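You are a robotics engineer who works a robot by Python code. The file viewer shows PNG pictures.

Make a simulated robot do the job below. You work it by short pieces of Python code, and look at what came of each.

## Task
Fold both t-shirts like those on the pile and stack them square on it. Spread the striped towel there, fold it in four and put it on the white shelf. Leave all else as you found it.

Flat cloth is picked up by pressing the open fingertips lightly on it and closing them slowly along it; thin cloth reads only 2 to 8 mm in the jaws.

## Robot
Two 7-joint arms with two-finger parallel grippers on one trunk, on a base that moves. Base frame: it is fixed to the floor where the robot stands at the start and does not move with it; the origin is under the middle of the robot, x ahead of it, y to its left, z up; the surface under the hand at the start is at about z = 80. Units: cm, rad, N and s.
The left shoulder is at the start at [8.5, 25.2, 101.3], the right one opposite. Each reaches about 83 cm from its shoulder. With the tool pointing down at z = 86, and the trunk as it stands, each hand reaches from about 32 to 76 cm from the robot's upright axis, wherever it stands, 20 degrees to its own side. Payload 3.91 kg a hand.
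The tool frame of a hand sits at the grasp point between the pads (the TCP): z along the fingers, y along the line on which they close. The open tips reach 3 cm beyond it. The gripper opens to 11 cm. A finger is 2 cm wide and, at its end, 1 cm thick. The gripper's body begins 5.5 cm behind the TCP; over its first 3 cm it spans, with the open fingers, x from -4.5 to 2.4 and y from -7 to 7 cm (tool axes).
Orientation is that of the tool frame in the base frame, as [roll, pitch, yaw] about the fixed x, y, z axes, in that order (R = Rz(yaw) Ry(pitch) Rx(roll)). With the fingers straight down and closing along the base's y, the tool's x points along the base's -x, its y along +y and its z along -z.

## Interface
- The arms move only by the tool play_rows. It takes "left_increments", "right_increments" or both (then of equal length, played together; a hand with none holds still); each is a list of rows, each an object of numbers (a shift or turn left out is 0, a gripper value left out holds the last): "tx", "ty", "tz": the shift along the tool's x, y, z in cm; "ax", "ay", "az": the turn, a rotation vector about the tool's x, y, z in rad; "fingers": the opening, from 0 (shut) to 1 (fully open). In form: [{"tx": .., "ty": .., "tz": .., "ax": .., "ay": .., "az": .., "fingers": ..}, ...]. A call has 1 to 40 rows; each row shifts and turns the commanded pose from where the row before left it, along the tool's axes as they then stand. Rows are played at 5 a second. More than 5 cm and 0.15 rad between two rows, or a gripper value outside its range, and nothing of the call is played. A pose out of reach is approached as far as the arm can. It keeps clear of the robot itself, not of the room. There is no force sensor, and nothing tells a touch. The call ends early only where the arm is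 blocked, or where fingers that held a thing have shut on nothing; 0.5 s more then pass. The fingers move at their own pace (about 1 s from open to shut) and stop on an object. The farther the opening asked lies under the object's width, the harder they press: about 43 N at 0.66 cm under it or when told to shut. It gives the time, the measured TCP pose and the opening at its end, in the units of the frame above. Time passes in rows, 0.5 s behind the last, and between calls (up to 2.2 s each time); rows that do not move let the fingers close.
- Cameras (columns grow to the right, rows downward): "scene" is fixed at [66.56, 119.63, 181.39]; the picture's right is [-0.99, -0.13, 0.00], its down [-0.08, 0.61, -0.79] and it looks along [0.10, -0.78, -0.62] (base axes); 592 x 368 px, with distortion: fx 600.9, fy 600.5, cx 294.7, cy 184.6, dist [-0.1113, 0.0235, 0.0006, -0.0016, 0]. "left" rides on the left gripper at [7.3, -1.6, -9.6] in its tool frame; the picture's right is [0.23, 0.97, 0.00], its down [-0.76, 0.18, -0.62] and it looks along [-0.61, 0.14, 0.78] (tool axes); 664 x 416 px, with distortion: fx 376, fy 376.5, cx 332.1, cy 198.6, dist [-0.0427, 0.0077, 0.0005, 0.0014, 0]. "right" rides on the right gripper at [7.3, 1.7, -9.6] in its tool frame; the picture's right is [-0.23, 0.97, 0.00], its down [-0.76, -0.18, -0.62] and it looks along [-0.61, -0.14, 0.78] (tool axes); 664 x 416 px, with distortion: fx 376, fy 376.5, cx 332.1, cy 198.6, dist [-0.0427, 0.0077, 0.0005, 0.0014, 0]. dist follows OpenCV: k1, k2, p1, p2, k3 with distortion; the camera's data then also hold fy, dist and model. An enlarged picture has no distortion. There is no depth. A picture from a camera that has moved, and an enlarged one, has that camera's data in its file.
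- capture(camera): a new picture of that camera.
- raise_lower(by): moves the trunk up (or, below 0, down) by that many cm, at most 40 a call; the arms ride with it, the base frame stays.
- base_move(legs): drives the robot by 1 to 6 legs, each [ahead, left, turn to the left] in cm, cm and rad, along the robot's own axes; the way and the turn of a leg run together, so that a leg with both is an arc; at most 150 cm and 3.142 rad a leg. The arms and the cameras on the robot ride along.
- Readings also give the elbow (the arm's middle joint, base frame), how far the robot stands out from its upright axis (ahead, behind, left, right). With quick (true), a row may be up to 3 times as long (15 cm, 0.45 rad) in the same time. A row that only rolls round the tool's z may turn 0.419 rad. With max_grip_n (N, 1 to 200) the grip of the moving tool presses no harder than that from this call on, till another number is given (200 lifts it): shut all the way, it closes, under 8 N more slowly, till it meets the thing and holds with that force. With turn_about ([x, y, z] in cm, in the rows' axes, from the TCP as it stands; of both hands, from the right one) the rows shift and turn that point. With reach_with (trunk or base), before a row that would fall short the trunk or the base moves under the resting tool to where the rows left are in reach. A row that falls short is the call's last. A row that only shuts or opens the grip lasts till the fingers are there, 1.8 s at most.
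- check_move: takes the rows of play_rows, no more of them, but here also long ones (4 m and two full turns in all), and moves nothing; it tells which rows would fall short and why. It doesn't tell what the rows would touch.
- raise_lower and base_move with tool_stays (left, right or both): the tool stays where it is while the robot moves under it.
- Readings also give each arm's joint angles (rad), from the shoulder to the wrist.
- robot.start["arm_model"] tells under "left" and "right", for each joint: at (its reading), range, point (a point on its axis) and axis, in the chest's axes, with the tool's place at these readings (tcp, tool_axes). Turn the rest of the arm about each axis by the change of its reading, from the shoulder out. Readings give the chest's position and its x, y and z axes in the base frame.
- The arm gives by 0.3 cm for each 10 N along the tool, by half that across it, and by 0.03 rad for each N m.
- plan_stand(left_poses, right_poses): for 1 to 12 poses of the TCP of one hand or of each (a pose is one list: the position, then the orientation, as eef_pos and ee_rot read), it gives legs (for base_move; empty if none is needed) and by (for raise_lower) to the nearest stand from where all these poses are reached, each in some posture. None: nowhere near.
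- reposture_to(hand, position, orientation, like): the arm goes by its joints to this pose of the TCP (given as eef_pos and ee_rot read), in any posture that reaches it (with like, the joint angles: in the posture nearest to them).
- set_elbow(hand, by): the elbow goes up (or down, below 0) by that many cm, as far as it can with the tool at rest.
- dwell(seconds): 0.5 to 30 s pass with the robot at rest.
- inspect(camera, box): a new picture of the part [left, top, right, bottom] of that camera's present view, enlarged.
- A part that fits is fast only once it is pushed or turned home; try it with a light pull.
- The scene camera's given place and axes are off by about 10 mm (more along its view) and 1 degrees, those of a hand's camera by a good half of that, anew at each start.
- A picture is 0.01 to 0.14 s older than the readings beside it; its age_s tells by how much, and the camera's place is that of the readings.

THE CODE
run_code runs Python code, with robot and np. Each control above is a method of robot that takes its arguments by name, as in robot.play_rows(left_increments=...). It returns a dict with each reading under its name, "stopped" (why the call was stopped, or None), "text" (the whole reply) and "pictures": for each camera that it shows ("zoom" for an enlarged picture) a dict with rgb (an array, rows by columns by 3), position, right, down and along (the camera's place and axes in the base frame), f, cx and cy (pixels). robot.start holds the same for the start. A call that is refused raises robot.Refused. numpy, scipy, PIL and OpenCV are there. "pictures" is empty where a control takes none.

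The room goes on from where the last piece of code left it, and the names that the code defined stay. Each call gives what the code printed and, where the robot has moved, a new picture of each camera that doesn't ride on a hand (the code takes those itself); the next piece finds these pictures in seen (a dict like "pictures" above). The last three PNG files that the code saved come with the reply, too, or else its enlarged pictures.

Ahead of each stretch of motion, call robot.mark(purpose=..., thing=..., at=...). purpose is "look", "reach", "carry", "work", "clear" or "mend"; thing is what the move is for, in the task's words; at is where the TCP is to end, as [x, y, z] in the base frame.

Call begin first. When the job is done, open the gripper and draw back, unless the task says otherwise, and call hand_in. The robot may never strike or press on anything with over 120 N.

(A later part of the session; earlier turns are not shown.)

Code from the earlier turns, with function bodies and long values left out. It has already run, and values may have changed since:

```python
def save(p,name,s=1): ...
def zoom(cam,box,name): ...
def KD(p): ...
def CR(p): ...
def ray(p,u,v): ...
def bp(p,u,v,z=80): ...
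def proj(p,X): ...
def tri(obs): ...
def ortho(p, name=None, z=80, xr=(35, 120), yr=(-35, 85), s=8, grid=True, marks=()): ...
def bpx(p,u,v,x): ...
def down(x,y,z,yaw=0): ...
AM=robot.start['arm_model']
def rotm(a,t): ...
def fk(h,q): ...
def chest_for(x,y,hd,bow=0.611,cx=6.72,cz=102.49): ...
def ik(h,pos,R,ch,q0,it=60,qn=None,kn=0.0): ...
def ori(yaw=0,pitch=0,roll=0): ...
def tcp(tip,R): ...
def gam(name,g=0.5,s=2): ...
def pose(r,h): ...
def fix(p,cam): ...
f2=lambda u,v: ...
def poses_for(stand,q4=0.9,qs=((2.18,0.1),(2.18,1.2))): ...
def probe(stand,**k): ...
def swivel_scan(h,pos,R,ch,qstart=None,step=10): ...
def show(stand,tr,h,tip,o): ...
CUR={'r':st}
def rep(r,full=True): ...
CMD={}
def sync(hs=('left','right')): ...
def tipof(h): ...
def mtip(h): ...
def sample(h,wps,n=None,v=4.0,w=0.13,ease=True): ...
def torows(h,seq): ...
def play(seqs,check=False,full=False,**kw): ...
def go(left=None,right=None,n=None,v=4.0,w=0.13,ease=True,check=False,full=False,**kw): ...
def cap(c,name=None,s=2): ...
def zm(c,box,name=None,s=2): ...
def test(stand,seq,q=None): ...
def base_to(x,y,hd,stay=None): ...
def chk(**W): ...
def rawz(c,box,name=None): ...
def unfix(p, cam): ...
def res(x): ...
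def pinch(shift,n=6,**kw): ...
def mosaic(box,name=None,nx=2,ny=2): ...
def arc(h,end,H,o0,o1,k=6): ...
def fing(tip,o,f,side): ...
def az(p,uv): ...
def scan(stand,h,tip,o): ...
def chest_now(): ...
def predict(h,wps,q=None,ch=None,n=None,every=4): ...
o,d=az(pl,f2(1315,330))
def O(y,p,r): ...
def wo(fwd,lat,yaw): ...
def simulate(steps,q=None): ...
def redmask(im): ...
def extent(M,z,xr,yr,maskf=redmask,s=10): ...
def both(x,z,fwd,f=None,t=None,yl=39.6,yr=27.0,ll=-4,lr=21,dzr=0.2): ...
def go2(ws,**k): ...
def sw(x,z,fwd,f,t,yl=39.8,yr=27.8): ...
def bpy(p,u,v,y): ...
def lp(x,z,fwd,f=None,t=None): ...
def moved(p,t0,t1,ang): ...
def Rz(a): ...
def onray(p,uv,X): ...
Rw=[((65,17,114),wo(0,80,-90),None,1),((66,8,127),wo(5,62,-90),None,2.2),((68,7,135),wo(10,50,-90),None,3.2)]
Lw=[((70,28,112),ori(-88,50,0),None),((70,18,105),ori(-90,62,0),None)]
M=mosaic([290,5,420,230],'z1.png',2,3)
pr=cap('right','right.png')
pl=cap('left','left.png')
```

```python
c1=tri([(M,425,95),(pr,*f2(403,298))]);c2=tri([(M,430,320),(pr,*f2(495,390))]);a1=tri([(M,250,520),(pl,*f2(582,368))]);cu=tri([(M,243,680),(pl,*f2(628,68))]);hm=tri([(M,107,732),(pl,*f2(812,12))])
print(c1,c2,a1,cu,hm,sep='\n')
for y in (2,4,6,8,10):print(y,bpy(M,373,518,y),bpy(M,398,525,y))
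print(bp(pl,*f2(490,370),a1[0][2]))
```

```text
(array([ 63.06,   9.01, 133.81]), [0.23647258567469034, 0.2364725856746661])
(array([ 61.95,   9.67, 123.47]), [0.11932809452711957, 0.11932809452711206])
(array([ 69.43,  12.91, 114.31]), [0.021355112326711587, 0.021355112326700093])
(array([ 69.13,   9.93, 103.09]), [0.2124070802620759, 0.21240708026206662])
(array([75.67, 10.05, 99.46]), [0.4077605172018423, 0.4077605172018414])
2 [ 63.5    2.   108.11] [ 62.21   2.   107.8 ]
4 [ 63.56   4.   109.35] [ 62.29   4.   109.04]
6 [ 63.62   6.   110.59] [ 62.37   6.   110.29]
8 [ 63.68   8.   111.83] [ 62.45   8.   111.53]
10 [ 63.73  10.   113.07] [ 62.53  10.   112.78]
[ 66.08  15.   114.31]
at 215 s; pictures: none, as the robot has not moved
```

```python
r=robot.set_elbow(hand='left',by=-12);rep(r)
t0=tipof('right');t1=np.array([71,6,135]);A=-55
mv=lambda X:Rz(A)@(np.array(X)-t0)+t1
edge=mv((62.6,11.3,115.2));junc=mv((63.8,12,114.3));print(edge,junc)
Rg=ori(A,82,0)
Lw=[(edge-8*Rg[:,2]+[0,0,-1],Rg,.45)];Rw=[(t1,Rz(A)@CMD['right'][1],None)]
predict('left',Lw);predict('right',Rw)
go(left=Lw,right=Rw,n=14,full=True);robot.dwell(seconds=1.0)
M=mosaic([280,5,410,230],'z1.png',2,3);pl=cap('left','left.png');gam('left.png',0.75,1)
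```

```text
l tcp [69.98, 29.83, 108.45] open 5.52 elb [42.31, 43.6, 101.09] q [1.178, 0.391, -0.007, 1.258, 1.662, -1.827, -1.082]
r tcp [67.42, 4.66, 136.88] open 0.24 elb [44.4, -29.61, 136.17] q [2.459, 0.396, -1.538, 1.203, -0.789, 1.162, -0.604]
t 217.4 base [12.75, 5.62, -0.009] chest [15.47, 5.89, 120.37] [0.9398, -0.006, -0.3416] out [63.0, 28.0, 49.0, 42.0] [-45.4, 6.1]
[ 71.43  12.89 115.2 ] [ 72.69  12.31 114.3 ]
l 3 tip [ 68.  23. 112.] elb [38. 42. 96.] wr [ 61.  43. 117.] q [ 0.96  0.33  0.07  1.79  1.49 -1.49 -0.68] 
l 6 tip [ 67.  19. 115.] elb [36. 39. 93.] wr [ 54.  37. 118.] q [ 0.88  0.25  0.04  2.09  1.19 -1.32 -0.38] 
r 3 tip [ 69.   7. 135.] elb [ 41. -31. 140.] wr [ 60.  -8. 149.] q [ 2.62  0.43 -1.72  1.4  -0.97  0.94 -0.13] 
r 7 tip [ 71.   6. 135.] elb [ 38. -27. 145.] wr [ 56.  -3. 149.] q [ 2.84  0.32 -1.97  1.48 -1.18  0.86  0.48] 
r 9 tip [ 71.   6. 135.] elb [ 37. -25. 146.] wr [ 55.  -0. 149.] q [ 2.9   0.24 -2.04  1.47 -1.23  0.88  0.67] 
l tcp [65.16, 21.73, 115.81] open 4.93 elb [36.38, 40.08, 93.5] q [0.883, 0.276, 0.023, 2.093, 1.197, -1.302, -0.36]
r tcp [68.82, 5.05, 136.91] open 0.24 elb [40.5, -26.81, 142.31] q [2.71, 0.311, -1.756, 1.47, -1.478, 1.091, 0.728]
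t 221.1 base [12.75, 5.63, -0.009] chest [15.5, 5.93, 120.27] [0.9388, -0.0061, -0.3444] out [59.0, 28.0, 41.0, 40.0] [-45.4, 6.1]
at 222 s; pictures: scene, z1.png, left.png
```

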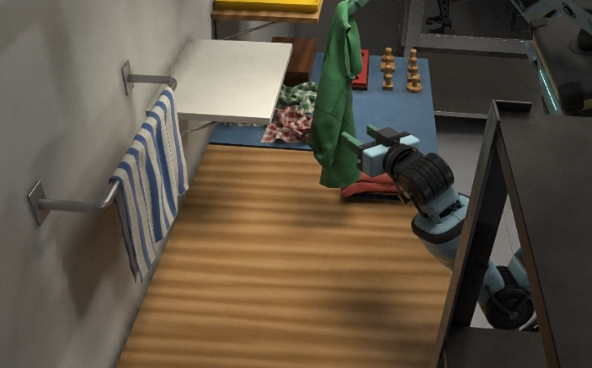

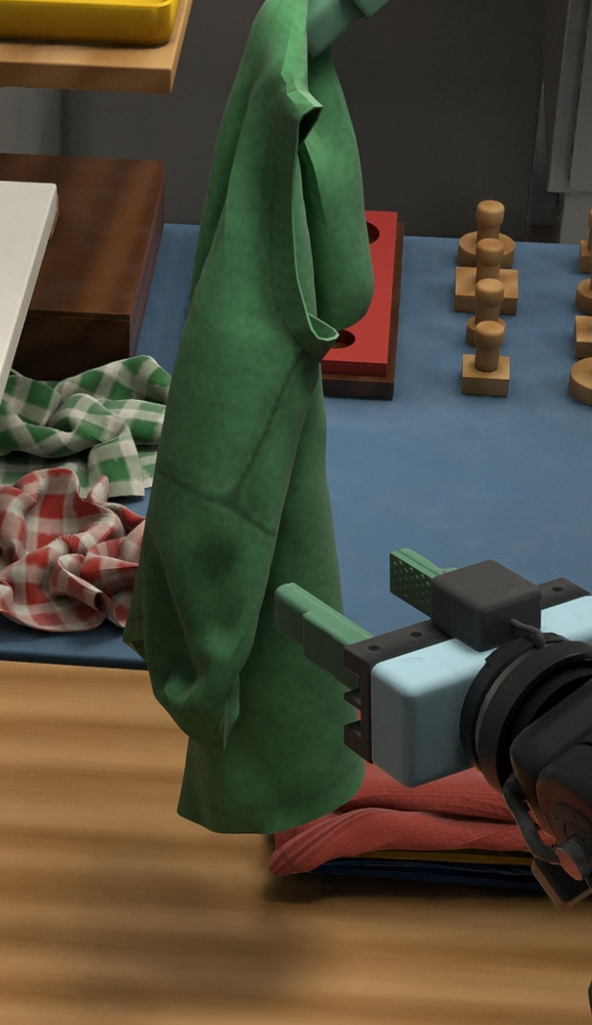

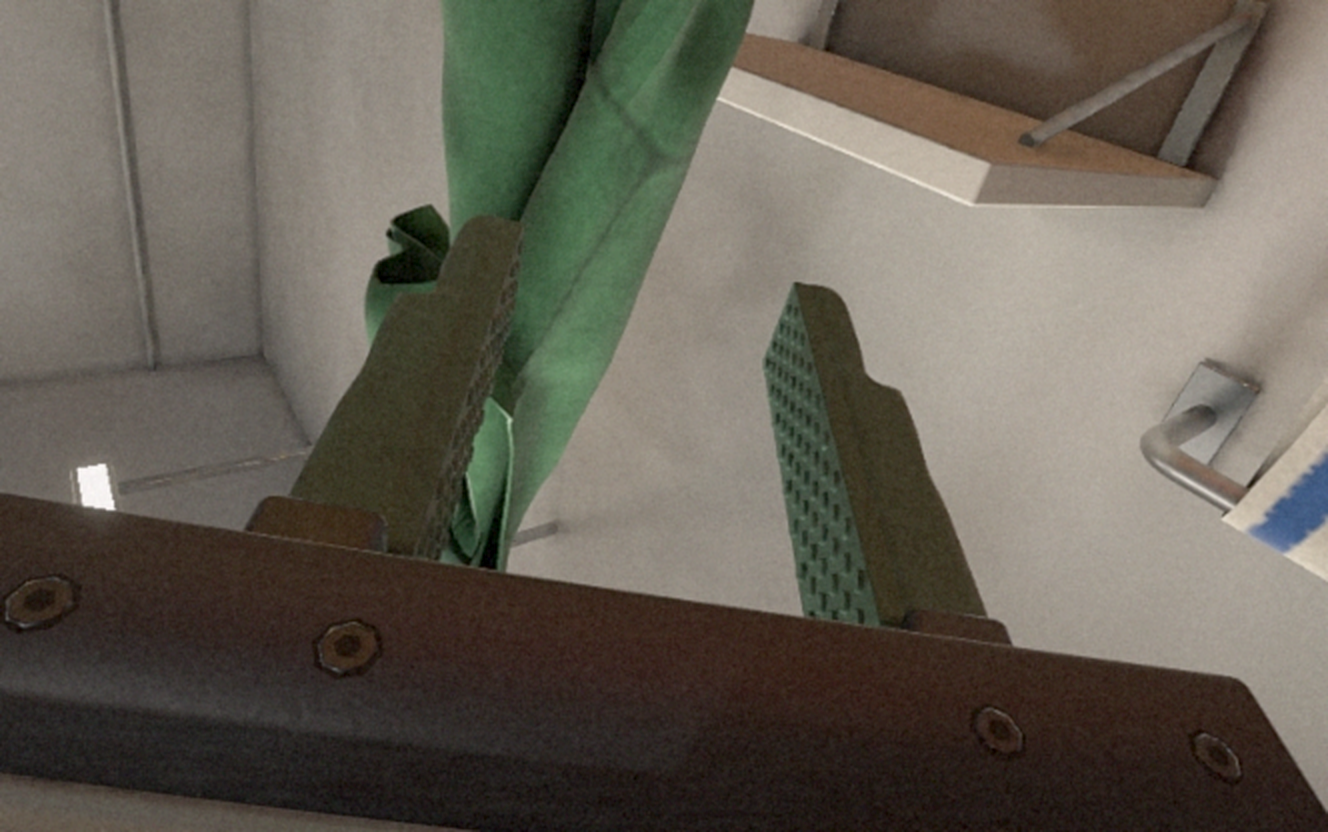

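```python
rep(CUR['r'])
M=mosaic([280,5,410,230],'m.png',2,3)
pl=cap('left','pl.png',2)
S=cap('scene','s.png',2)
print(M['rgb'].shape, edge, junc, Rg)
```

```text
l tcp [65.16, 21.73, 115.81] open 4.93 elb [36.38, 40.08, 93.5] q [0.883, 0.276, 0.023, 2.093, 1.197, -1.302, -0.36]
r tcp [68.82, 5.05, 136.91] open 0.24 elb [40.5, -26.81, 142.31] q [2.71, 0.311, -1.756, 1.47, -1.478, 1.091, 0.728]
t 221.1 base [12.75, 5.63, -0.009] chest [15.5, 5.93, 120.27] [0.9388, -0.0061, -0.3444] out [59.0, 28.0, 41.0, 40.0] [-45.4, 6.1]
(1025, 592, 3) [ 71.43  12.89 115.2 ] [ 72.69  12.31 114.3 ] [[-0.08  0.82  0.57]
 [ 0.11  0.57 -0.81]
 [-0.99  0.   -0.14]]
at 222 s; pictures: m.png, pl.png, s.png
```

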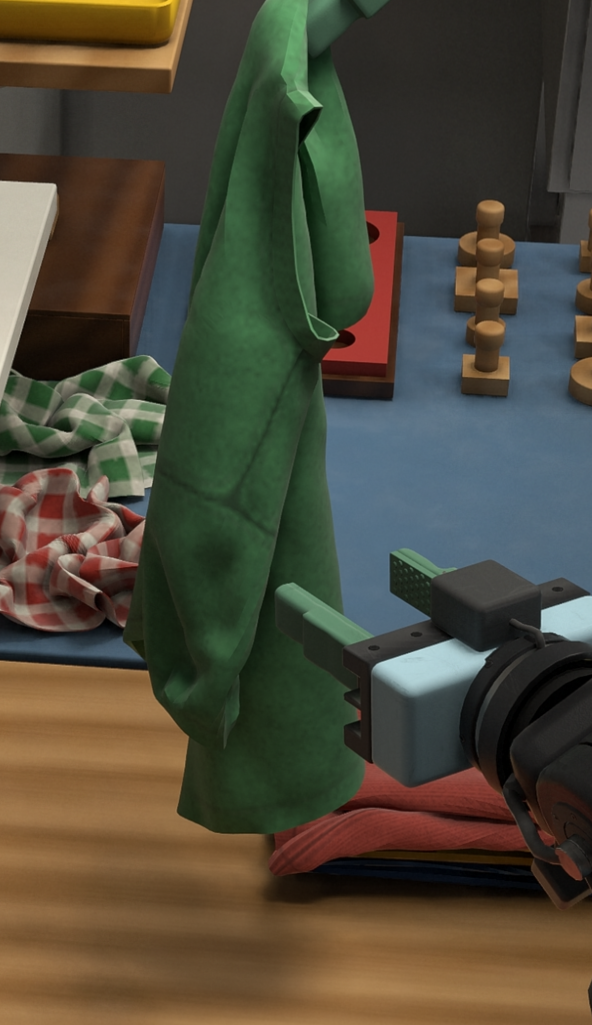

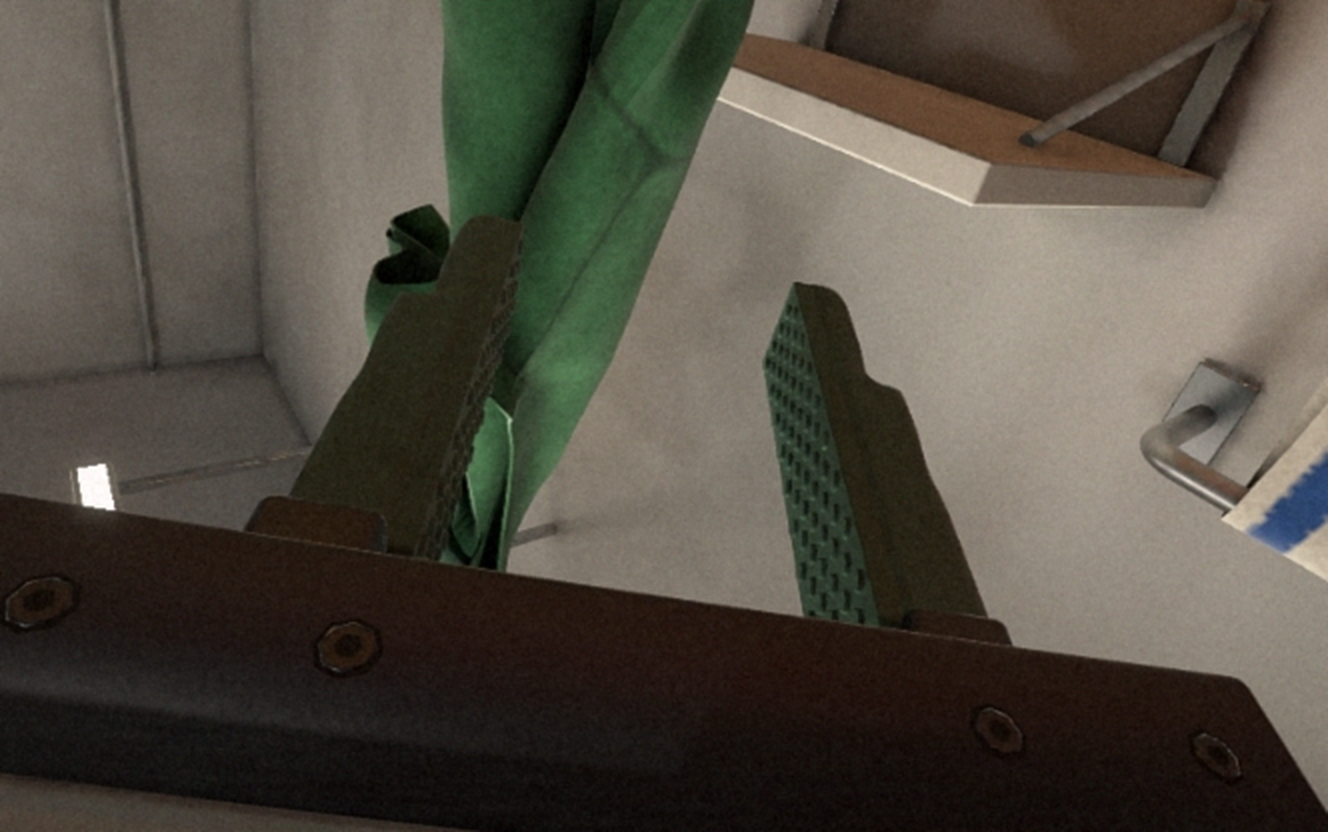

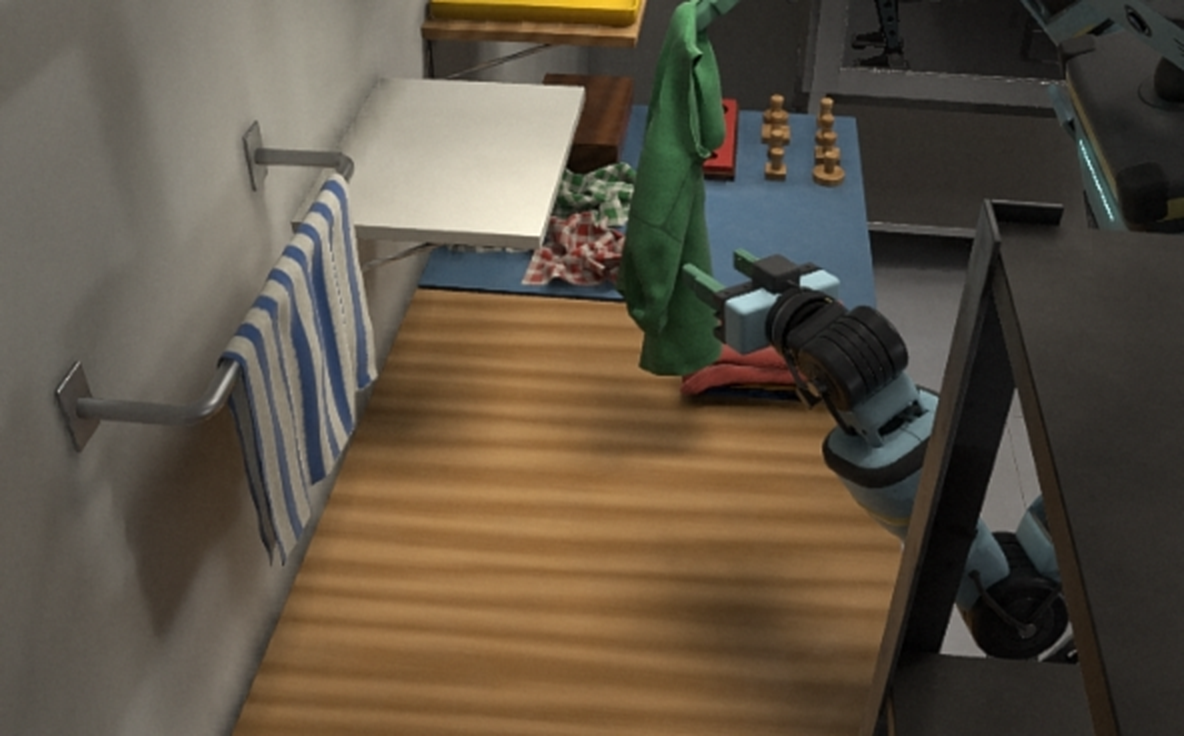

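```python
J,e=tri([(M,232,503),(pl,*f2(668,160))]);print('junc',J,e)
K,e=tri([(M,277,537),(pl,*f2(590,65))]);print('arm seam front',K,e)
C,e=tri([(M,305,352),(pl,*f2(520,375))]);print('collar',C,e)
# points on shoulder seam
for a,b in [((265,430),(575,295)),((250,462),(625,215))]:
    print(tri([(M,*a),(pl,*f2(*b))]))
# left silhouette in M along armhole seam
for uv in [(160,478),(195,490)]:
    print(uv,onray(M,uv,J))
print(proj(pl,[J,K,C])*2, proj(M,[J,K,C]))
print('tip',mtip('left'))
zl=zm('left',[200,0,420,220],'zl.png',1)
```

```text
junc [ 72.39  12.5  114.84] [0.10397178750755647, 0.10397178750752585]
arm seam front [ 70.09  11.43 112.64] [0.3109205626536121, 0.3109205626536404]
collar [ 69.4   11.44 122.37] [0.18932232824056114, 0.1893223282405365]
(array([ 70.68,  12.32, 119.  ]), [0.5450730836362211, 0.5450730836362058])
(array([ 71.69,  11.95, 116.76]), [0.08397091695627497, 0.08397091695627348])
(160, 478) [ 75.87  12.27 115.7 ]
(195, 490) [ 74.22  12.37 115.25]
[[670.83 157.94]
 [600.24  59.7 ]
 [525.09 372.49]] [[233.59 501.64]
 [282.08 532.99]
 [308.75 350.32]]
tip [ 66.87  19.3  115.4 ]
at 222 s; pictures: zl.png
```

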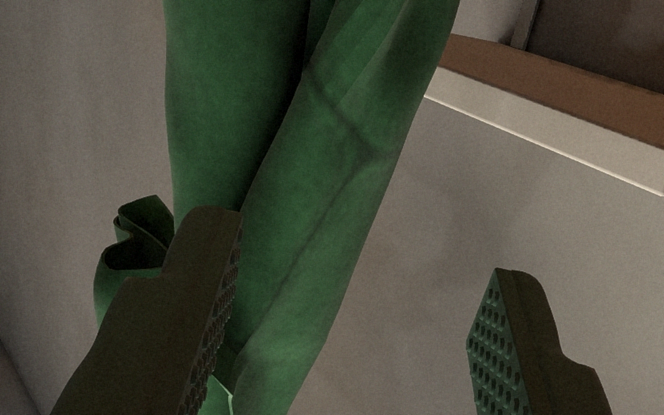

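```python
import matplotlib
def sect(p,pts,z):
    return [bp(p,u,v,z) for u,v in pts]
o=pl['position'];print(o, M['position'])
# silhouettes from left camera (2x px), on rays at the range of the junction
for nm,pts in [('sh right',[(690,160),(665,230),(640,290)]),('sh left',[(590,65),(560,140),(522,220)]),('body left',[(443,20),(445,100),(450,200)])]:
    for uv in pts:
        print(nm,uv,onray(pl,f2(*uv),J).round(1), 'dir',np.degrees(np.arctan2(*ray(pl,*f2(*uv))[1::-1])).round(1))
for nm,pts in [('sh front',[(277,537),(290,490),(305,430)]),('body front',[(328,480),(335,560),(345,620)]),('sh back',[(160,478),(170,400)])]:
    for uv in pts:
        print(nm,uv,bpy(M,*uv,11).round(1),bpy(M,*uv,6).round(1))
```

```text
Traceback (most recent call last):
  File "code98", line 1, in <module>
    import matplotlib
ModuleNotFoundError: No module named 'matplotlib'
at 222 s; pictures: none, as the robot has not moved
```

```python
o=pl['position'];print(o, M['position'])
for nm,pts in [('sh right',[(690,160),(665,230),(640,290)]),('sh left',[(590,65),(560,140),(522,220)]),('body left',[(443,20),(445,100),(450,200)])]:
    for uv in pts:
        print(nm,uv,onray(pl,f2(*uv),J).round(1), 'dir',np.degrees(np.arctan2(*ray(pl,*f2(*uv))[1::-1])).round(1))
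for nm,pts in [('sh front',[(277,537),(290,490),(305,430)]),('body front',[(328,480),(335,560),(345,620)]),('sh back',[(160,478),(170,400)])]:
    for uv in pts:
        print(nm,uv,bpy(M,*uv,11).round(1),bpy(M,*uv,6).round(1))
```

```text
[ 58.02  29.43 109.67] [ 66.89 119.37 180.91]
sh right (690, 160) [ 72.8  12.8 114.8] dir -48.3
sh right (665, 230) [ 72.2  13.2 116.8] dir -48.8
sh right (640, 290) [ 71.4  13.7 118.4] dir -49.6
sh left (590, 65) [ 70.2  10.7 112.9] dir -56.8
sh left (560, 140) [ 69.6  10.8 115. ] dir -58.0
sh left (522, 220) [ 68.6  11.3 117.2] dir -59.9
body left (443, 20) [ 66.4   9.6 112.5] dir -67.0
body left (445, 100) [ 66.6   9.8 114.4] dir -66.4
body left (450, 200) [ 66.6  10.6 116.9] dir -65.4
sh front (277, 537) [ 70.3  11.  112.1] [ 70.5   6.  109. ]
sh front (290, 490) [ 69.9  11.  114.8] [ 70.    6.  111.7]
sh front (305, 430) [ 69.3  11.  118. ] [ 69.5   6.  115.1]
body front (328, 480) [ 68.1  11.  115.4] [ 68.2   6.  112.4]
body front (335, 560) [ 67.5  11.  111.1] [ 67.5   6.  107.8]
body front (345, 620) [ 66.8  11.  107.7] [ 66.8   6.  104.3]
sh back (160, 478) [ 76.   11.  114.9] [ 76.4   6.  111.9]
sh back (170, 400) [ 75.6  11.  119.1] [ 76.    6.  116.3]
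at 222 s; pictures: none, as the robot has not moved
```

```python
Rg2=ori(-68,84,0)
Rg2=Rg2@rotm([0,0,1],np.radians(15))
print(Rg2)
if Rg2[:,0]@np.array([0.93,0.37,0])<0: Rg2=ori(-68,84,0)@rotm([0,0,1],np.radians(-15))
print(Rg2)
gt=np.array([72.0,10.3,115.8])
wps=[(gt-5*Rg2[:,2],Rg2,.52),(gt,Rg2,.52)]
predict('left',wps,every=2)
robot.mark(purpose='reach',thing='green t-shirt, second shoulder',at=list(gt-3*Rg2[:,2]))
r=go(left=wps,v=2.5)
M=mosaic([280,5,410,230],'m.png',2,3)
pl=cap('left','pl.png',2)
```

```text
[[ 0.2   0.91  0.37]
 [ 0.19  0.34 -0.92]
 [-0.96  0.26 -0.1 ]]
[[ 0.2   0.91  0.37]
 [ 0.19  0.34 -0.92]
 [-0.96  0.26 -0.1 ]]
l 1 tip [ 68.  18. 116.] elb [38. 40. 95.] wr [ 57.  37. 119.] q [ 0.95  0.28 -0.01  1.97  1.31 -1.3  -0.57] 
l 3 tip [ 70.  15. 116.] elb [41. 39. 97.] wr [ 62.  35. 119.] q [ 1.05  0.24 -0.08  1.8   1.4  -1.3  -0.84] 
l 5 tip [ 72.  10. 116.] elb [42. 36. 97.] wr [ 64.  31. 118.] q [ 1.08  0.16 -0.16  1.72  1.32 -1.24 -0.85] 
l tcp [70.88, 12.93, 116.16] open 5.83 elb [41.88, 36.0, 97.2] 
r tcp [68.81, 5.07, 136.88] open 0.24 elb [40.5, -26.81, 142.31] 
  dev left [-0.   -0.14  0.05]
at 224 s; pictures: scene, m.png, pl.png
```

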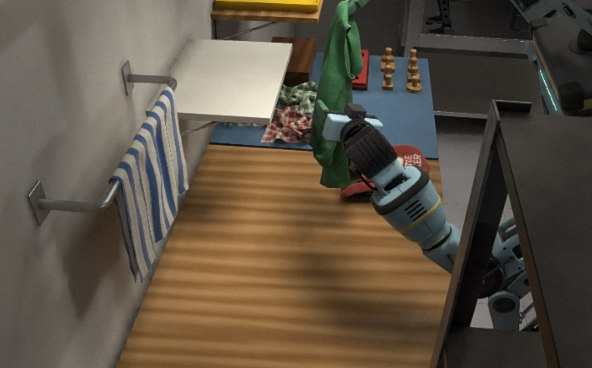

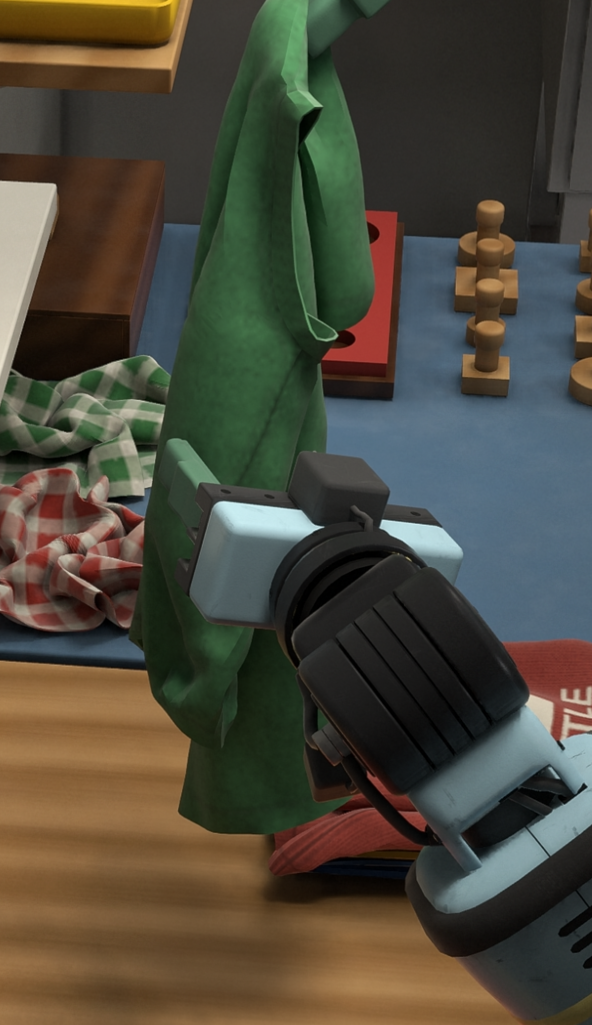

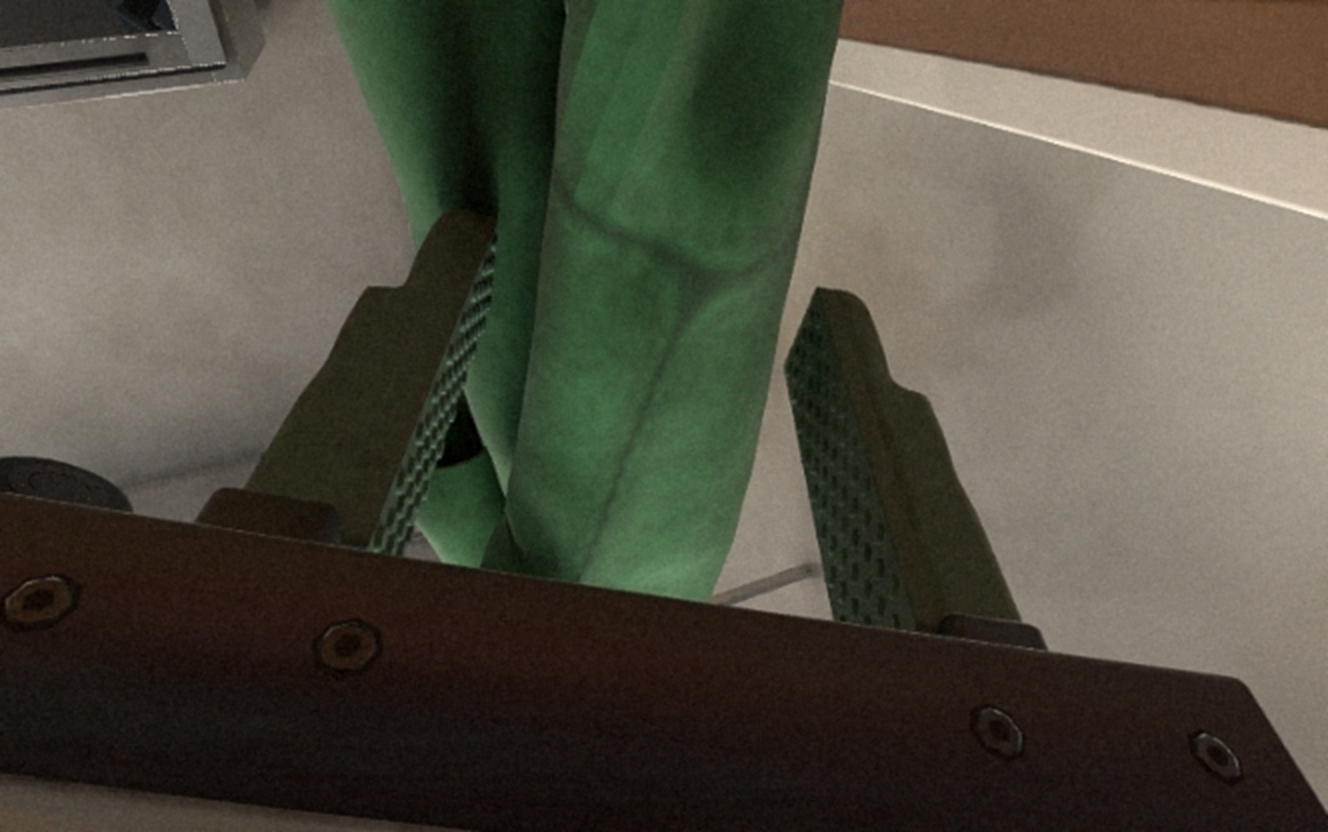

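```python
robot.mark(purpose='reach',thing='green t-shirt, second shoulder',at=list(CMD['left'][0]+0.6*Rg2[:,2]))
r=pinch({'left':0.6*Rg2[:,2]+0.2*Rg2[:,1]},n=5)
M=mosaic([280,5,410,230],'m.png',2,3)
pl=cap('left','pl.png',2)
```

```text
l tcp [71.2, 12.53, 116.13] open 0.37 elb [42.08, 35.71, 97.39] 
r tcp [68.82, 5.05, 136.88] open 0.24 elb [40.5, -26.81, 142.31]
at 227 s; pictures: scene, m.png, pl.png
```

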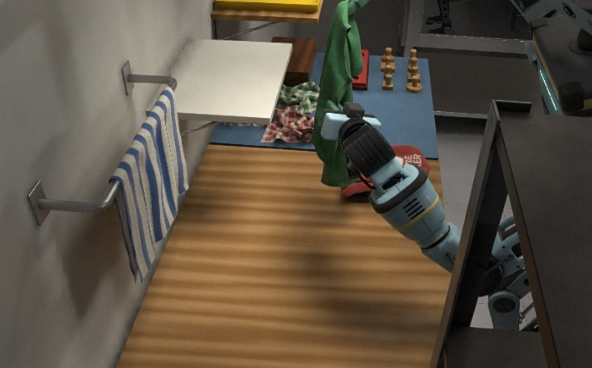

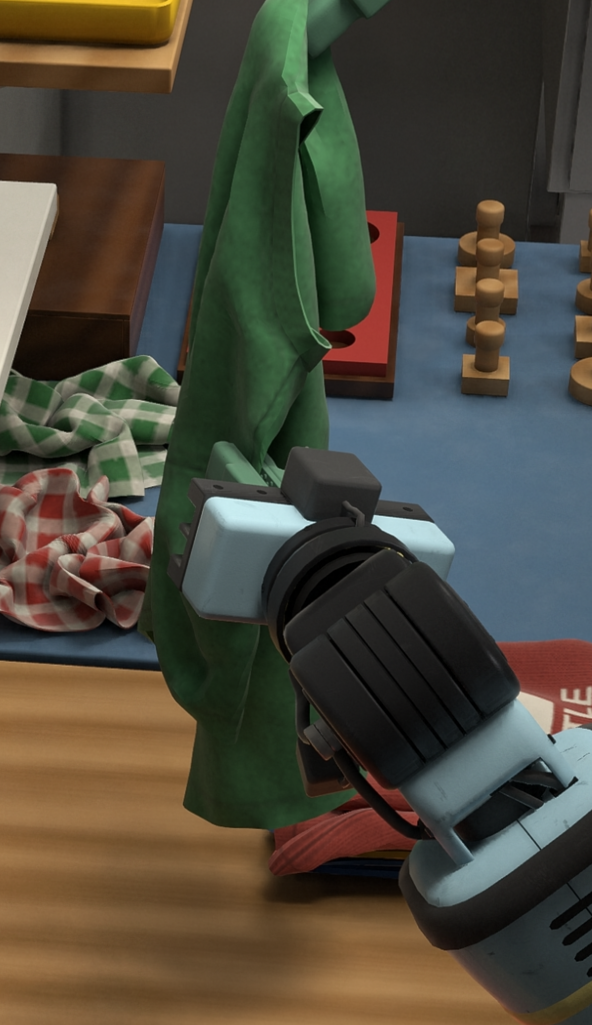

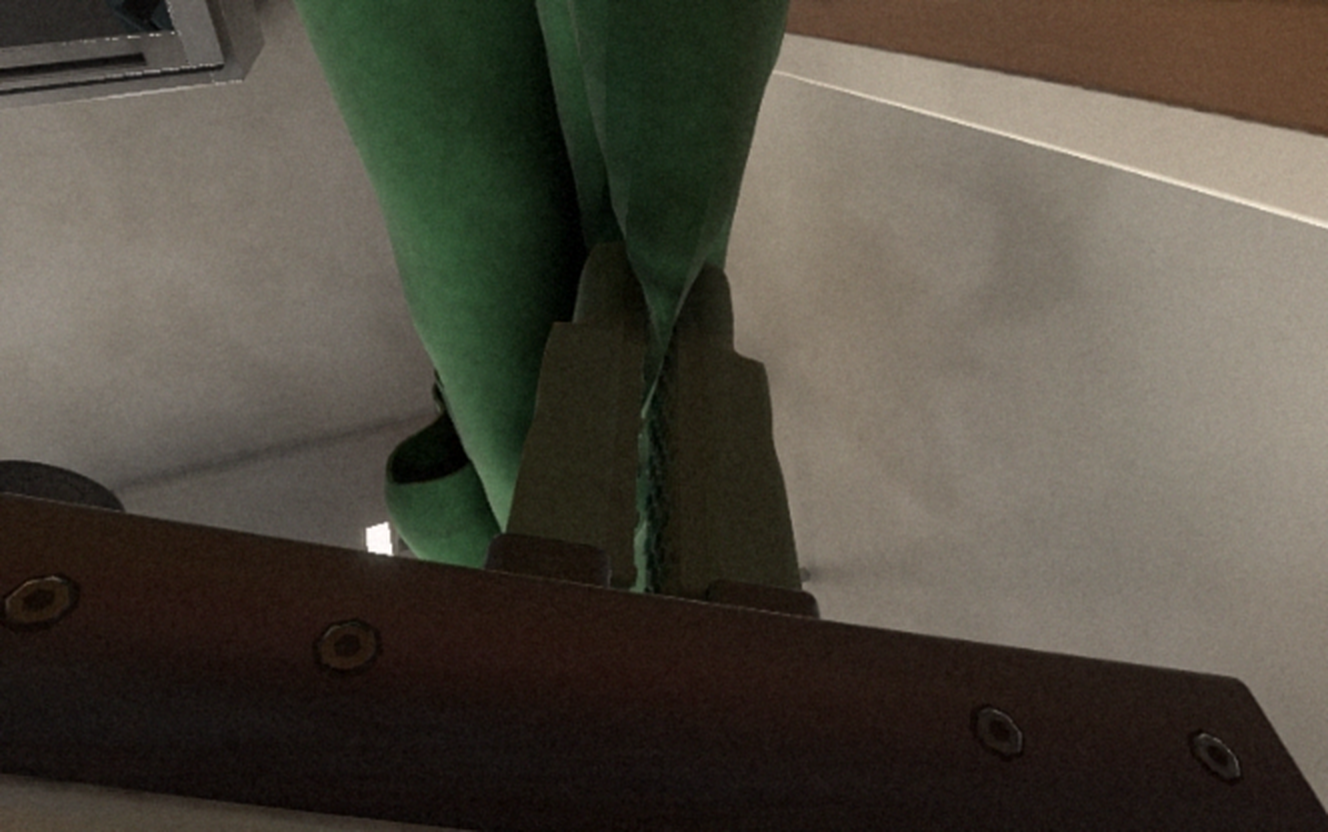

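```python
L1=wo(35,-40,-90);R1=wo(30,40,-90)
steps=[(None,{'left':((73,20,122),Rz(12)@wo(20,-65,-90)),'right':((72,4,133),Rz(-25)@wo(20,45,-90))}),
 (None,{'left':((73,28,130),L1),'right':((73,4,130),R1)}),
 ((26,23.6,0),{'left':((86.2,46,130),L1),'right':((86.2,22,130),R1)}),
 (None,{'left':((89,46,121),L1),'right':((89,22,121),R1)}),
 (None,{'left':((74,46,102),wo(40,-35,-90)),'right':((74,22,102),wo(40,35,-90))}),
 ((15,23.6,0),{'left':((58,46,88),wo(40,-30,-90)),'right':((58,22,88),wo(40,30,-90))}),
 (None,{'left':((50,46,82),wo(40,-25,-90)),'right':((50,22,82),wo(40,25,-90))}),
]
q=simulate(steps)
print(AM['left']['range'],AM['right']['range'])
```

```text
[12.75  5.63 -0.52] l [ 73.  20. 122.] elb [ 45.  42. 105.] max [45. 42.] wr [ 62.  37. 131.] q [ 1.36  0.37 -0.16  1.73  1.22 -1.53 -0.41] 
[12.75  5.63 -0.52] r [ 72.   4. 133.] elb [ 42. -30. 138.] max [ 42. -27.] wr [ 59.  -6. 148.] q [ 2.58  0.41 -1.65  1.42 -1.34  1.05  0.12] 
[12.75  5.63 -0.52] l [ 73.  28. 130.] elb [ 47.  46. 117.] max [47. 46.] wr [ 60.  40. 144.] q [ 1.74  0.51 -0.31  1.54  1.2  -1.81 -0.65] 
[12.75  5.63 -0.52] r [ 73.   4. 130.] elb [ 44. -31. 135.] max [ 44. -31.] wr [ 62.  -8. 145.] q [ 2.45  0.45 -1.58  1.4  -1.28  1.02 -0.35] 
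[26.  23.6  0. ] l [ 86.2  46.  130. ] elb [ 60.  64. 117.] max [60. 64.] wr [ 74.  58. 144.] q [ 1.74  0.5  -0.32  1.53  1.2  -1.8  -0.65] 
[26.  23.6  0. ] r [ 86.2  22.  130. ] elb [ 58. -14. 135.] max [ 58. -14.] wr [ 75.  10. 145.] q [ 2.45  0.46 -1.58  1.42 -1.29  1.02 -0.34] 
[26.  23.6  0. ] l [ 89.  46. 121.] elb [ 59.  65. 111.] max [60. 65.] wr [ 76.  58. 135.] q [ 1.53  0.52 -0.31  1.59  1.15 -1.66 -0.73] 
[26.  23.6  0. ] r [ 89.  22. 121.] elb [ 59. -14. 131.] max [ 59. -14.] wr [ 78.  10. 136.] q [ 2.32  0.48 -1.66  1.47 -1.39  0.86 -0.33] 
[26.  23.6  0. ] l [ 74.  46. 102.] elb [41. 71. 97.] max [57. 71.] wr [ 60.  56. 116.] q [ 0.67  0.74 -0.13  2.35  0.95 -1.4  -0.59] 
[26.  23.6  0. ] r [ 74.  22. 102.] elb [ 60. -17. 125.] max [ 60. -16.] wr [ 60.  12. 116.] q [ 2.14  0.57 -1.92  2.27 -2.52  1.    0.74] 
[15.  23.6  0. ] l [58. 46. 88.] elb [19. 70. 94.] max [38. 71.] wr [ 44.  54. 103.] q [ 0.22  0.71 -0.16  2.36  0.64 -1.1  -0.74] 
[15.  23.6  0. ] r [58. 22. 88.] elb [ 50. -14. 115.] max [ 59. -14.] wr [ 44.  14. 103.] q [ 1.82  0.47 -2.05  2.24 -2.84  1.17  0.84] ERR 1.9
[15.  23.6  0. ] l [50. 46. 82.] elb [10. 69. 95.] max [18. 70.] wr [36. 53. 97.] q [-0.14  0.68 -0.16  2.44  0.38 -0.94 -0.78] 
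[15.  23.6  0. ] r [50. 22. 82.] elb [ 52.   5. 121.] max [52.  5.] wr [36. 16. 98.] q [ 2.07 -0.14 -2.55  2.29 -2.84  1.36  1.58] ERR 6.3
[[-1.15192, 2.96706], [-0.40143, 2.56563], [-2.56563, 2.56563], [0.03491, 2.51327], [-2.86234, 2.86234], [-2.00713, 2.00713], [-3.00197, 3.00197]] [[-1.15192, 2.96706], [-0.40143, 2.56563], [-2.56563, 2.56563], [0.03491, 2.51327], [-2.86234, 2.86234], [-2.00713, 2.00713], [-3.00197, 3.00197]]
at 227 s; pictures: none, as the robot has not moved
```

```python
def trial(s1,s2,yc=32,fl=35,fr=30,lat=40,sp=12):
    L1=wo(fl,-lat,-90);R1=wo(fr,lat,-90)
    steps=[(None,{'left':((73,20,122),Rz(12)@wo(20,-65,-90)),'right':((72,4,133),Rz(-25)@wo(20,45,-90))}),
     (None,{'left':((73,28,130),L1),'right':((73,4,130),R1)}),
     (s1,{'left':((86.2,yc+sp,128),L1),'right':((86.2,yc-sp,128),R1)}),
     (None,{'left':((89,yc+sp,121),L1),'right':((89,yc-sp,121),R1)}),
     (None,{'left':((76,yc+sp,104),wo(fl,-35,-90)),'right':((76,yc-sp,104),wo(fr,35,-90))}),
     (s2,{'left':((62,yc+sp,90),wo(fl,-30,-90)),'right':((62,yc-sp,90),wo(fr,30,-90))}),
     (None,{'left':((50,yc+sp,82),wo(fl,-25,-90)),'right':((50,yc-sp,82),wo(fr,25,-90))}),
    ]
    return simulate(steps)
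q=trial((27,8,10),(8,8,10));print()
q=trial((25,8,0),(8,8,0))
```

```text
[12.75  5.63 -0.52] l [ 73.  20. 122.] elb [ 45.  42. 105.] max [45. 42.] wr [ 62.  37. 131.] q [ 1.36  0.37 -0.16  1.73  1.22 -1.53 -0.41] 
[12.75  5.63 -0.52] r [ 72.   4. 133.] elb [ 42. -30. 138.] max [ 42. -27.] wr [ 59.  -6. 148.] q [ 2.58  0.41 -1.65  1.42 -1.34  1.05  0.12] 
[12.75  5.63 -0.52] l [ 73.  28. 130.] elb [ 47.  46. 117.] max [47. 46.] wr [ 60.  40. 144.] q [ 1.74  0.51 -0.31  1.54  1.2  -1.81 -0.65] 
[12.75  5.63 -0.52] r [ 73.   4. 130.] elb [ 44. -31. 135.] max [ 44. -31.] wr [ 62.  -8. 145.] q [ 2.45  0.45 -1.58  1.4  -1.28  1.02 -0.35] 
[27.  8. 10.] l [ 86.2  44.  128. ] elb [ 54.  53. 118.] max [54. 53.] wr [ 74.  56. 142.] q [ 1.79  0.49 -0.31  1.21  1.27 -1.76 -1.02] 
[27.  8. 10.] r [ 86.2  20.  128. ] elb [ 64. -20. 137.] max [ 64. -20.] wr [ 75.   8. 143.] q [ 2.51  0.37 -1.69  1.47 -1.44  0.96  0.  ] 
[27.  8. 10.] l [ 89.  44. 121.] elb [ 54.  53. 114.] max [54. 53.] wr [ 76.  56. 135.] q [ 1.65  0.48 -0.32  1.2   1.24 -1.65 -1.1 ] 
[27.  8. 10.] r [ 89.  20. 121.] elb [ 66. -21. 133.] max [ 66. -20.] wr [ 78.   8. 136.] q [ 2.4   0.38 -1.76  1.49 -1.55  0.84  0.03] 
[27.  8. 10.] l [ 76.  44. 104.] elb [ 39.  58. 100.] max [52. 58.] wr [ 63.  54. 119.] q [ 0.93  0.72 -0.12  1.91  1.28 -1.51 -1.02] 
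[27.  8. 10.] r [ 76.  20. 104.] elb [ 67. -20. 130.] max [ 67. -20.] wr [ 65.   9. 120.] q [ 2.29  0.37 -1.95  2.05 -2.2   0.9   0.79] 
[ 8.  8. 10.] l [62. 44. 90.] elb [20. 54. 96.] max [37. 57.] wr [ 49.  53. 106.] q [ 0.84  0.6  -0.26  1.66  1.08 -1.27 -1.28] 
[ 8.  8. 10.] r [62. 20. 90.] elb [ 50. -17. 121.] max [ 65. -17.] wr [ 51.  10. 106.] q [ 2.03  0.27 -2.09  1.78 -2.42  0.79  0.76] 
[ 8.  8. 10.] l [50. 44. 82.] elb [ 7. 56. 94.] max [18. 56.] wr [37. 52. 98.] q [ 0.35  0.73 -0.14  1.98  1.   -1.09 -1.27] 
[ 8.  8. 10.] r [50. 20. 82.] elb [ 50. -12. 115.] max [ 50. -12.] wr [39. 12. 99.] q [ 1.84  0.14 -2.14  1.95 -2.65  1.12  1.  ] 

[12.75  5.63 -0.52] l [ 73.  20. 122.] elb [ 45.  42. 105.] max [45. 42.] wr [ 62.  37. 131.] q [ 1.36  0.37 -0.16  1.73  1.22 -1.53 -0.41] 
[12.75  5.63 -0.52] r [ 72.   4. 133.] elb [ 42. -30. 138.] max [ 42. -27.] wr [ 59.  -6. 148.] q [ 2.58  0.41 -1.65  1.42 -1.34  1.05  0.12] 
[12.75  5.63 -0.52] l [ 73.  28. 130.] elb [ 47.  46. 117.] max [47. 46.] wr [ 60.  40. 144.] q [ 1.74  0.51 -0.31  1.54  1.2  -1.81 -0.65] 
[12.75  5.63 -0.52] r [ 73.   4. 130.] elb [ 44. -31. 135.] max [ 44. -31.] wr [ 62.  -8. 145.] q [ 2.45  0.45 -1.58  1.4  -1.28  1.02 -0.35] 
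[25.  8.  0.] l [ 86.2  44.  128. ] elb [ 56.  54. 117.] max [56. 54.] wr [ 74.  56. 142.] q [ 1.72  0.68 -0.21  1.32  1.28 -1.81 -0.97] 
[25.  8.  0.] r [ 86.2  20.  128. ] elb [ 59. -17. 135.] max [ 59. -17.] wr [ 75.   8. 143.] q [ 2.43  0.1  -1.62  1.15 -1.34  0.95 -0.24] 
[25.  8.  0.] l [ 89.  44. 121.] elb [ 55.  54. 113.] max [56. 54.] wr [ 76.  56. 135.] q [ 1.56  0.68 -0.2   1.32  1.26 -1.69 -1.05] 
[25.  8.  0.] r [ 89.  20. 121.] elb [ 61. -17. 132.] max [ 61. -17.] wr [ 78.   8. 136.] q [ 2.32  0.1  -1.68  1.16 -1.41  0.84 -0.24] 
[25.  8.  0.] l [ 76.  44. 104.] elb [40. 58. 99.] max [54. 58.] wr [ 63.  54. 119.] q [ 0.69  0.83  0.17  1.99  1.32 -1.51 -1.  ] 
[25.  8.  0.] r [ 76.  20. 104.] elb [ 61. -20. 130.] max [ 61. -18.] wr [ 65.   9. 120.] q [ 2.29  0.16 -1.95  1.82 -2.07  0.73  0.62] 
[8. 8. 0.] l [62. 44. 90.] elb [20. 55. 95.] max [37. 58.] wr [ 49.  53. 106.] q [ 0.55  0.71  0.05  1.82  1.1  -1.28 -1.24] 
[8. 8. 0.] r [62. 20. 90.] elb [ 46. -16. 121.] max [ 59. -16.] wr [ 51.  10. 107.] q [ 2.04  0.04 -2.09  1.59 -2.3   0.67  0.64] 
[8. 8. 0.] l [50. 44. 82.] elb [ 7. 54. 94.] max [19. 55.] wr [37. 52. 98.] q [ 0.03  0.66  0.23  2.09  1.01 -1.11 -1.32] 
[8. 8. 0.] r [50. 20. 82.] elb [ 46. -14. 115.] max [ 46. -14.] wr [39. 12. 99.] q [ 1.86 -0.04 -2.15  1.81 -2.59  1.    0.91]
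at 227 s; pictures: none, as the robot has not moved
```

```python
def trial2(s1,s2,yc=32,fl=45,fr=45,lat=40,sp=12):
    L1=wo(fl,-lat,-90);R1=wo(fr,lat,-90)
    steps=[(None,{'left':((74,22,122),Rz(12)@wo(25,-65,-90)),'right':((73,7,132),Rz(-25)@wo(25,45,-90))}),
     (None,{'left':((79,37,128),L1),'right':((79,13,128),R1)}),
     (s1,{'left':((83,yc+sp,126),L1),'right':((83,yc-sp,126),R1)}),
     (None,{'left':((85,yc+sp,120),L1),'right':((85,yc-sp,120),R1)}),
     (None,{'left':((72,yc+sp,104),wo(fl,-35,-90)),'right':((72,yc-sp,104),wo(fr,35,-90))}),
     (None,{'left':((58,yc+sp,90),wo(fl,-30,-90)),'right':((58,yc-sp,90),wo(fr,30,-90))}),
     (s2,{'left':((45,yc+sp,82),wo(fl,-25,-90)),'right':((45,yc-sp,82),wo(fr,25,-90))}),
    ]
    return simulate(steps)
q=trial2(None,None);print()
q=trial2(None,(0,5.6,0))
```

```text
[12.75  5.63 -0.52] l [ 74.  22. 122.] elb [ 45.  43. 105.] max [45. 43.] wr [ 61.  38. 130.] q [ 1.34  0.4  -0.14  1.75  1.16 -1.5  -0.41] 
[12.75  5.63 -0.52] r [ 73.   7. 132.] elb [ 43. -27. 139.] max [ 43. -27.] wr [ 59.  -2. 146.] q [ 2.6   0.32 -1.71  1.42 -1.45  1.    0.25] 
[12.75  5.63 -0.52] l [ 79.  37. 128.] elb [ 45.  49. 115.] max [46. 49.] wr [ 63.  47. 140.] q [ 1.67  0.6  -0.25  1.4   1.11 -1.62 -0.89] 
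[12.75  5.63 -0.52] r [ 79.  13. 128.] elb [ 46. -22. 136.] max [ 46. -22.] wr [ 63.   3. 140.] q [ 2.46  0.16 -1.76  1.24 -1.61  0.8  -0.01] 
[12.75  5.63 -0.52] l [ 83.  44. 126.] elb [ 45.  49. 117.] max [45. 49.] wr [ 67.  54. 138.] q [ 1.74  0.62 -0.24  1.07  1.12 -1.54 -1.16] 
[12.75  5.63 -0.52] r [ 83.  20. 126.] elb [ 47. -12. 132.] max [ 47. -12.] wr [ 67.  10. 138.] q [ 2.35 -0.14 -1.73  0.8  -1.54  0.79 -0.2 ] 
[12.75  5.63 -0.52] l [ 85.  44. 120.] elb [ 45.  49. 114.] max [45. 49.] wr [ 69.  54. 132.] q [ 1.62  0.61 -0.23  1.06  1.12 -1.44 -1.22] 
[12.75  5.63 -0.52] r [ 85.  20. 120.] elb [ 48. -12. 129.] max [ 48. -12.] wr [ 69.  10. 132.] q [ 2.25 -0.15 -1.78  0.78 -1.59  0.7  -0.18] 
[12.75  5.63 -0.52] l [ 72.  44. 104.] elb [ 31.  55. 100.] max [44. 55.] wr [ 56.  53. 117.] q [ 0.82  0.8   0.05  1.78  1.19 -1.3  -1.09] 
[12.75  5.63 -0.52] r [ 72.  20. 104.] elb [ 49. -16. 129.] max [ 49. -14.] wr [ 56.  11. 117.] q [ 2.25 -0.02 -2.03  1.55 -2.32  0.78  0.79] 
[12.75  5.63 -0.52] l [58. 44. 90.] elb [13. 53. 94.] max [28. 55.] wr [ 42.  52. 103.] q [ 0.06  0.68  0.39  2.13  1.12 -1.08 -1.27] 
[12.75  5.63 -0.52] r [58. 20. 90.] elb [ 50. -12. 121.] max [ 50. -12.] wr [ 42.  12. 103.] q [ 2.03 -0.16 -2.15  1.84 -2.66  1.18  1.15] 
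[12.75  5.63 -0.52] l [45. 44. 82.] elb [-1. 47. 97.] max [11. 52.] wr [29. 51. 96.] q [-0.42  0.44  0.53  2.26  1.14 -0.87 -1.62] 
[12.75  5.63 -0.52] r [45. 20. 82.] elb [ 47.  -6. 113.] max [49. -6.] wr [29. 13. 96.] q [ 1.76 -0.36 -2.26  1.9  -2.73  1.53  1.25] 

[12.75  5.63 -0.52] l [ 74.  22. 122.] elb [ 45.  43. 105.] max [45. 43.] wr [ 61.  38. 130.] q [ 1.34  0.4  -0.14  1.75  1.16 -1.5  -0.41] 
[12.75  5.63 -0.52] r [ 73.   7. 132.] elb [ 43. -27. 139.] max [ 43. -27.] wr [ 59.  -2. 146.] q [ 2.6   0.32 -1.71  1.42 -1.45  1.    0.25] 
[12.75  5.63 -0.52] l [ 79.  37. 128.] elb [ 45.  49. 115.] max [46. 49.] wr [ 63.  47. 140.] q [ 1.67  0.6  -0.25  1.4   1.11 -1.62 -0.89] 
[12.75  5.63 -0.52] r [ 79.  13. 128.] elb [ 46. -22. 136.] max [ 46. -22.] wr [ 63.   3. 140.] q [ 2.46  0.16 -1.76  1.24 -1.61  0.8  -0.01] 
[12.75  5.63 -0.52] l [ 83.  44. 126.] elb [ 45.  49. 117.] max [45. 49.] wr [ 67.  54. 138.] q [ 1.74  0.62 -0.24  1.07  1.12 -1.54 -1.16] 
[12.75  5.63 -0.52] r [ 83.  20. 126.] elb [ 47. -12. 132.] max [ 47. -12.] wr [ 67.  10. 138.] q [ 2.35 -0.14 -1.73  0.8  -1.54  0.79 -0.2 ] 
[12.75  5.63 -0.52] l [ 85.  44. 120.] elb [ 45.  49. 114.] max [45. 49.] wr [ 69.  54. 132.] q [ 1.62  0.61 -0.23  1.06  1.12 -1.44 -1.22] 
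[12.75  5.63 -0.52] r [ 85.  20. 120.] elb [ 48. -12. 129.] max [ 48. -12.] wr [ 69.  10. 132.] q [ 2.25 -0.15 -1.78  0.78 -1.59  0.7  -0.18] 
[12.75  5.63 -0.52] l [ 72.  44. 104.] elb [ 31.  55. 100.] max [44. 55.] wr [ 56.  53. 117.] q [ 0.82  0.8   0.05  1.78  1.19 -1.3  -1.09] 
[12.75  5.63 -0.52] r [ 72.  20. 104.] elb [ 49. -16. 129.] max [ 49. -14.] wr [ 56.  11. 117.] q [ 2.25 -0.02 -2.03  1.55 -2.32  0.78  0.79] 
[12.75  5.63 -0.52] l [58. 44. 90.] elb [13. 53. 94.] max [28. 55.] wr [ 42.  52. 103.] q [ 0.06  0.68  0.39  2.13  1.12 -1.08 -1.27] 
[12.75  5.63 -0.52] r [58. 20. 90.] elb [ 50. -12. 121.] max [ 50. -12.] wr [ 42.  12. 103.] q [ 2.03 -0.16 -2.15  1.84 -2.66  1.18  1.15] 
[0.  5.6 0. ] l [45. 44. 82.] elb [-1. 50. 93.] max [11. 52.] wr [29. 51. 96.] q [ 0.04  0.6   0.26  2.01  0.99 -0.94 -1.42] 
[0.  5.6 0. ] r [45. 20. 82.] elb [ 36.  -9. 116.] max [48. -9.] wr [29. 13. 96.] q [ 1.88 -0.24 -2.27  1.67 -2.71  1.16  1.14]
at 227 s; pictures: none, as the robot has not moved
```

```python
L1=wo(42,-40,-90);R1=wo(42,40,-90)
wl=[((74,22,121.5),Rz(12)@wo(25,-65,-90),None,4.),((78,37,127),L1,None,9.),((80,44,127),L1,None,11.)]
wr=[((73,8,133),Rz(-25)@wo(25,45,-90),None,4.),((78,14.5,128),R1,None,9.),((80,20,127),R1,None,11.)]
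sl=sample('left',wl,16);sr=sample('right',wr,16)
print([round(float(np.linalg.norm((a[0]+3*a[1][:,2])-(b[0]+3*b[1][:,2]))),1) for a,b in zip(sl,sr)])
robot.mark(purpose='work',thing='green t-shirt, spread by its shoulders',at=[78,45,128.7])
r=go(left=wl,right=wr,n=20)
M=mosaic([200,0,420,260],'m.png',2,3)
pl=cap('left','pl.png',1);pr=cap('right','pr.png',1)
```

```text
[19.1, 18.6, 18.1, 17.9, 17.8, 18.1, 18.5, 18.9, 19.5, 20.2, 21.1, 22.1, 23.0, 23.5, 23.8, 24.0]
l tcp [77.88, 45.28, 128.69] open 0.37 elb [44.59, 50.6, 116.88] 
r tcp [77.9, 18.73, 128.58] open 0.24 elb [47.01, -14.7, 133.88] 
  dev left [-0.11 -0.15 -0.02]
  dev right [-0.09  0.16 -0.13]
at 233 s; pictures: scene, m.png, pl.png, pr.png
```

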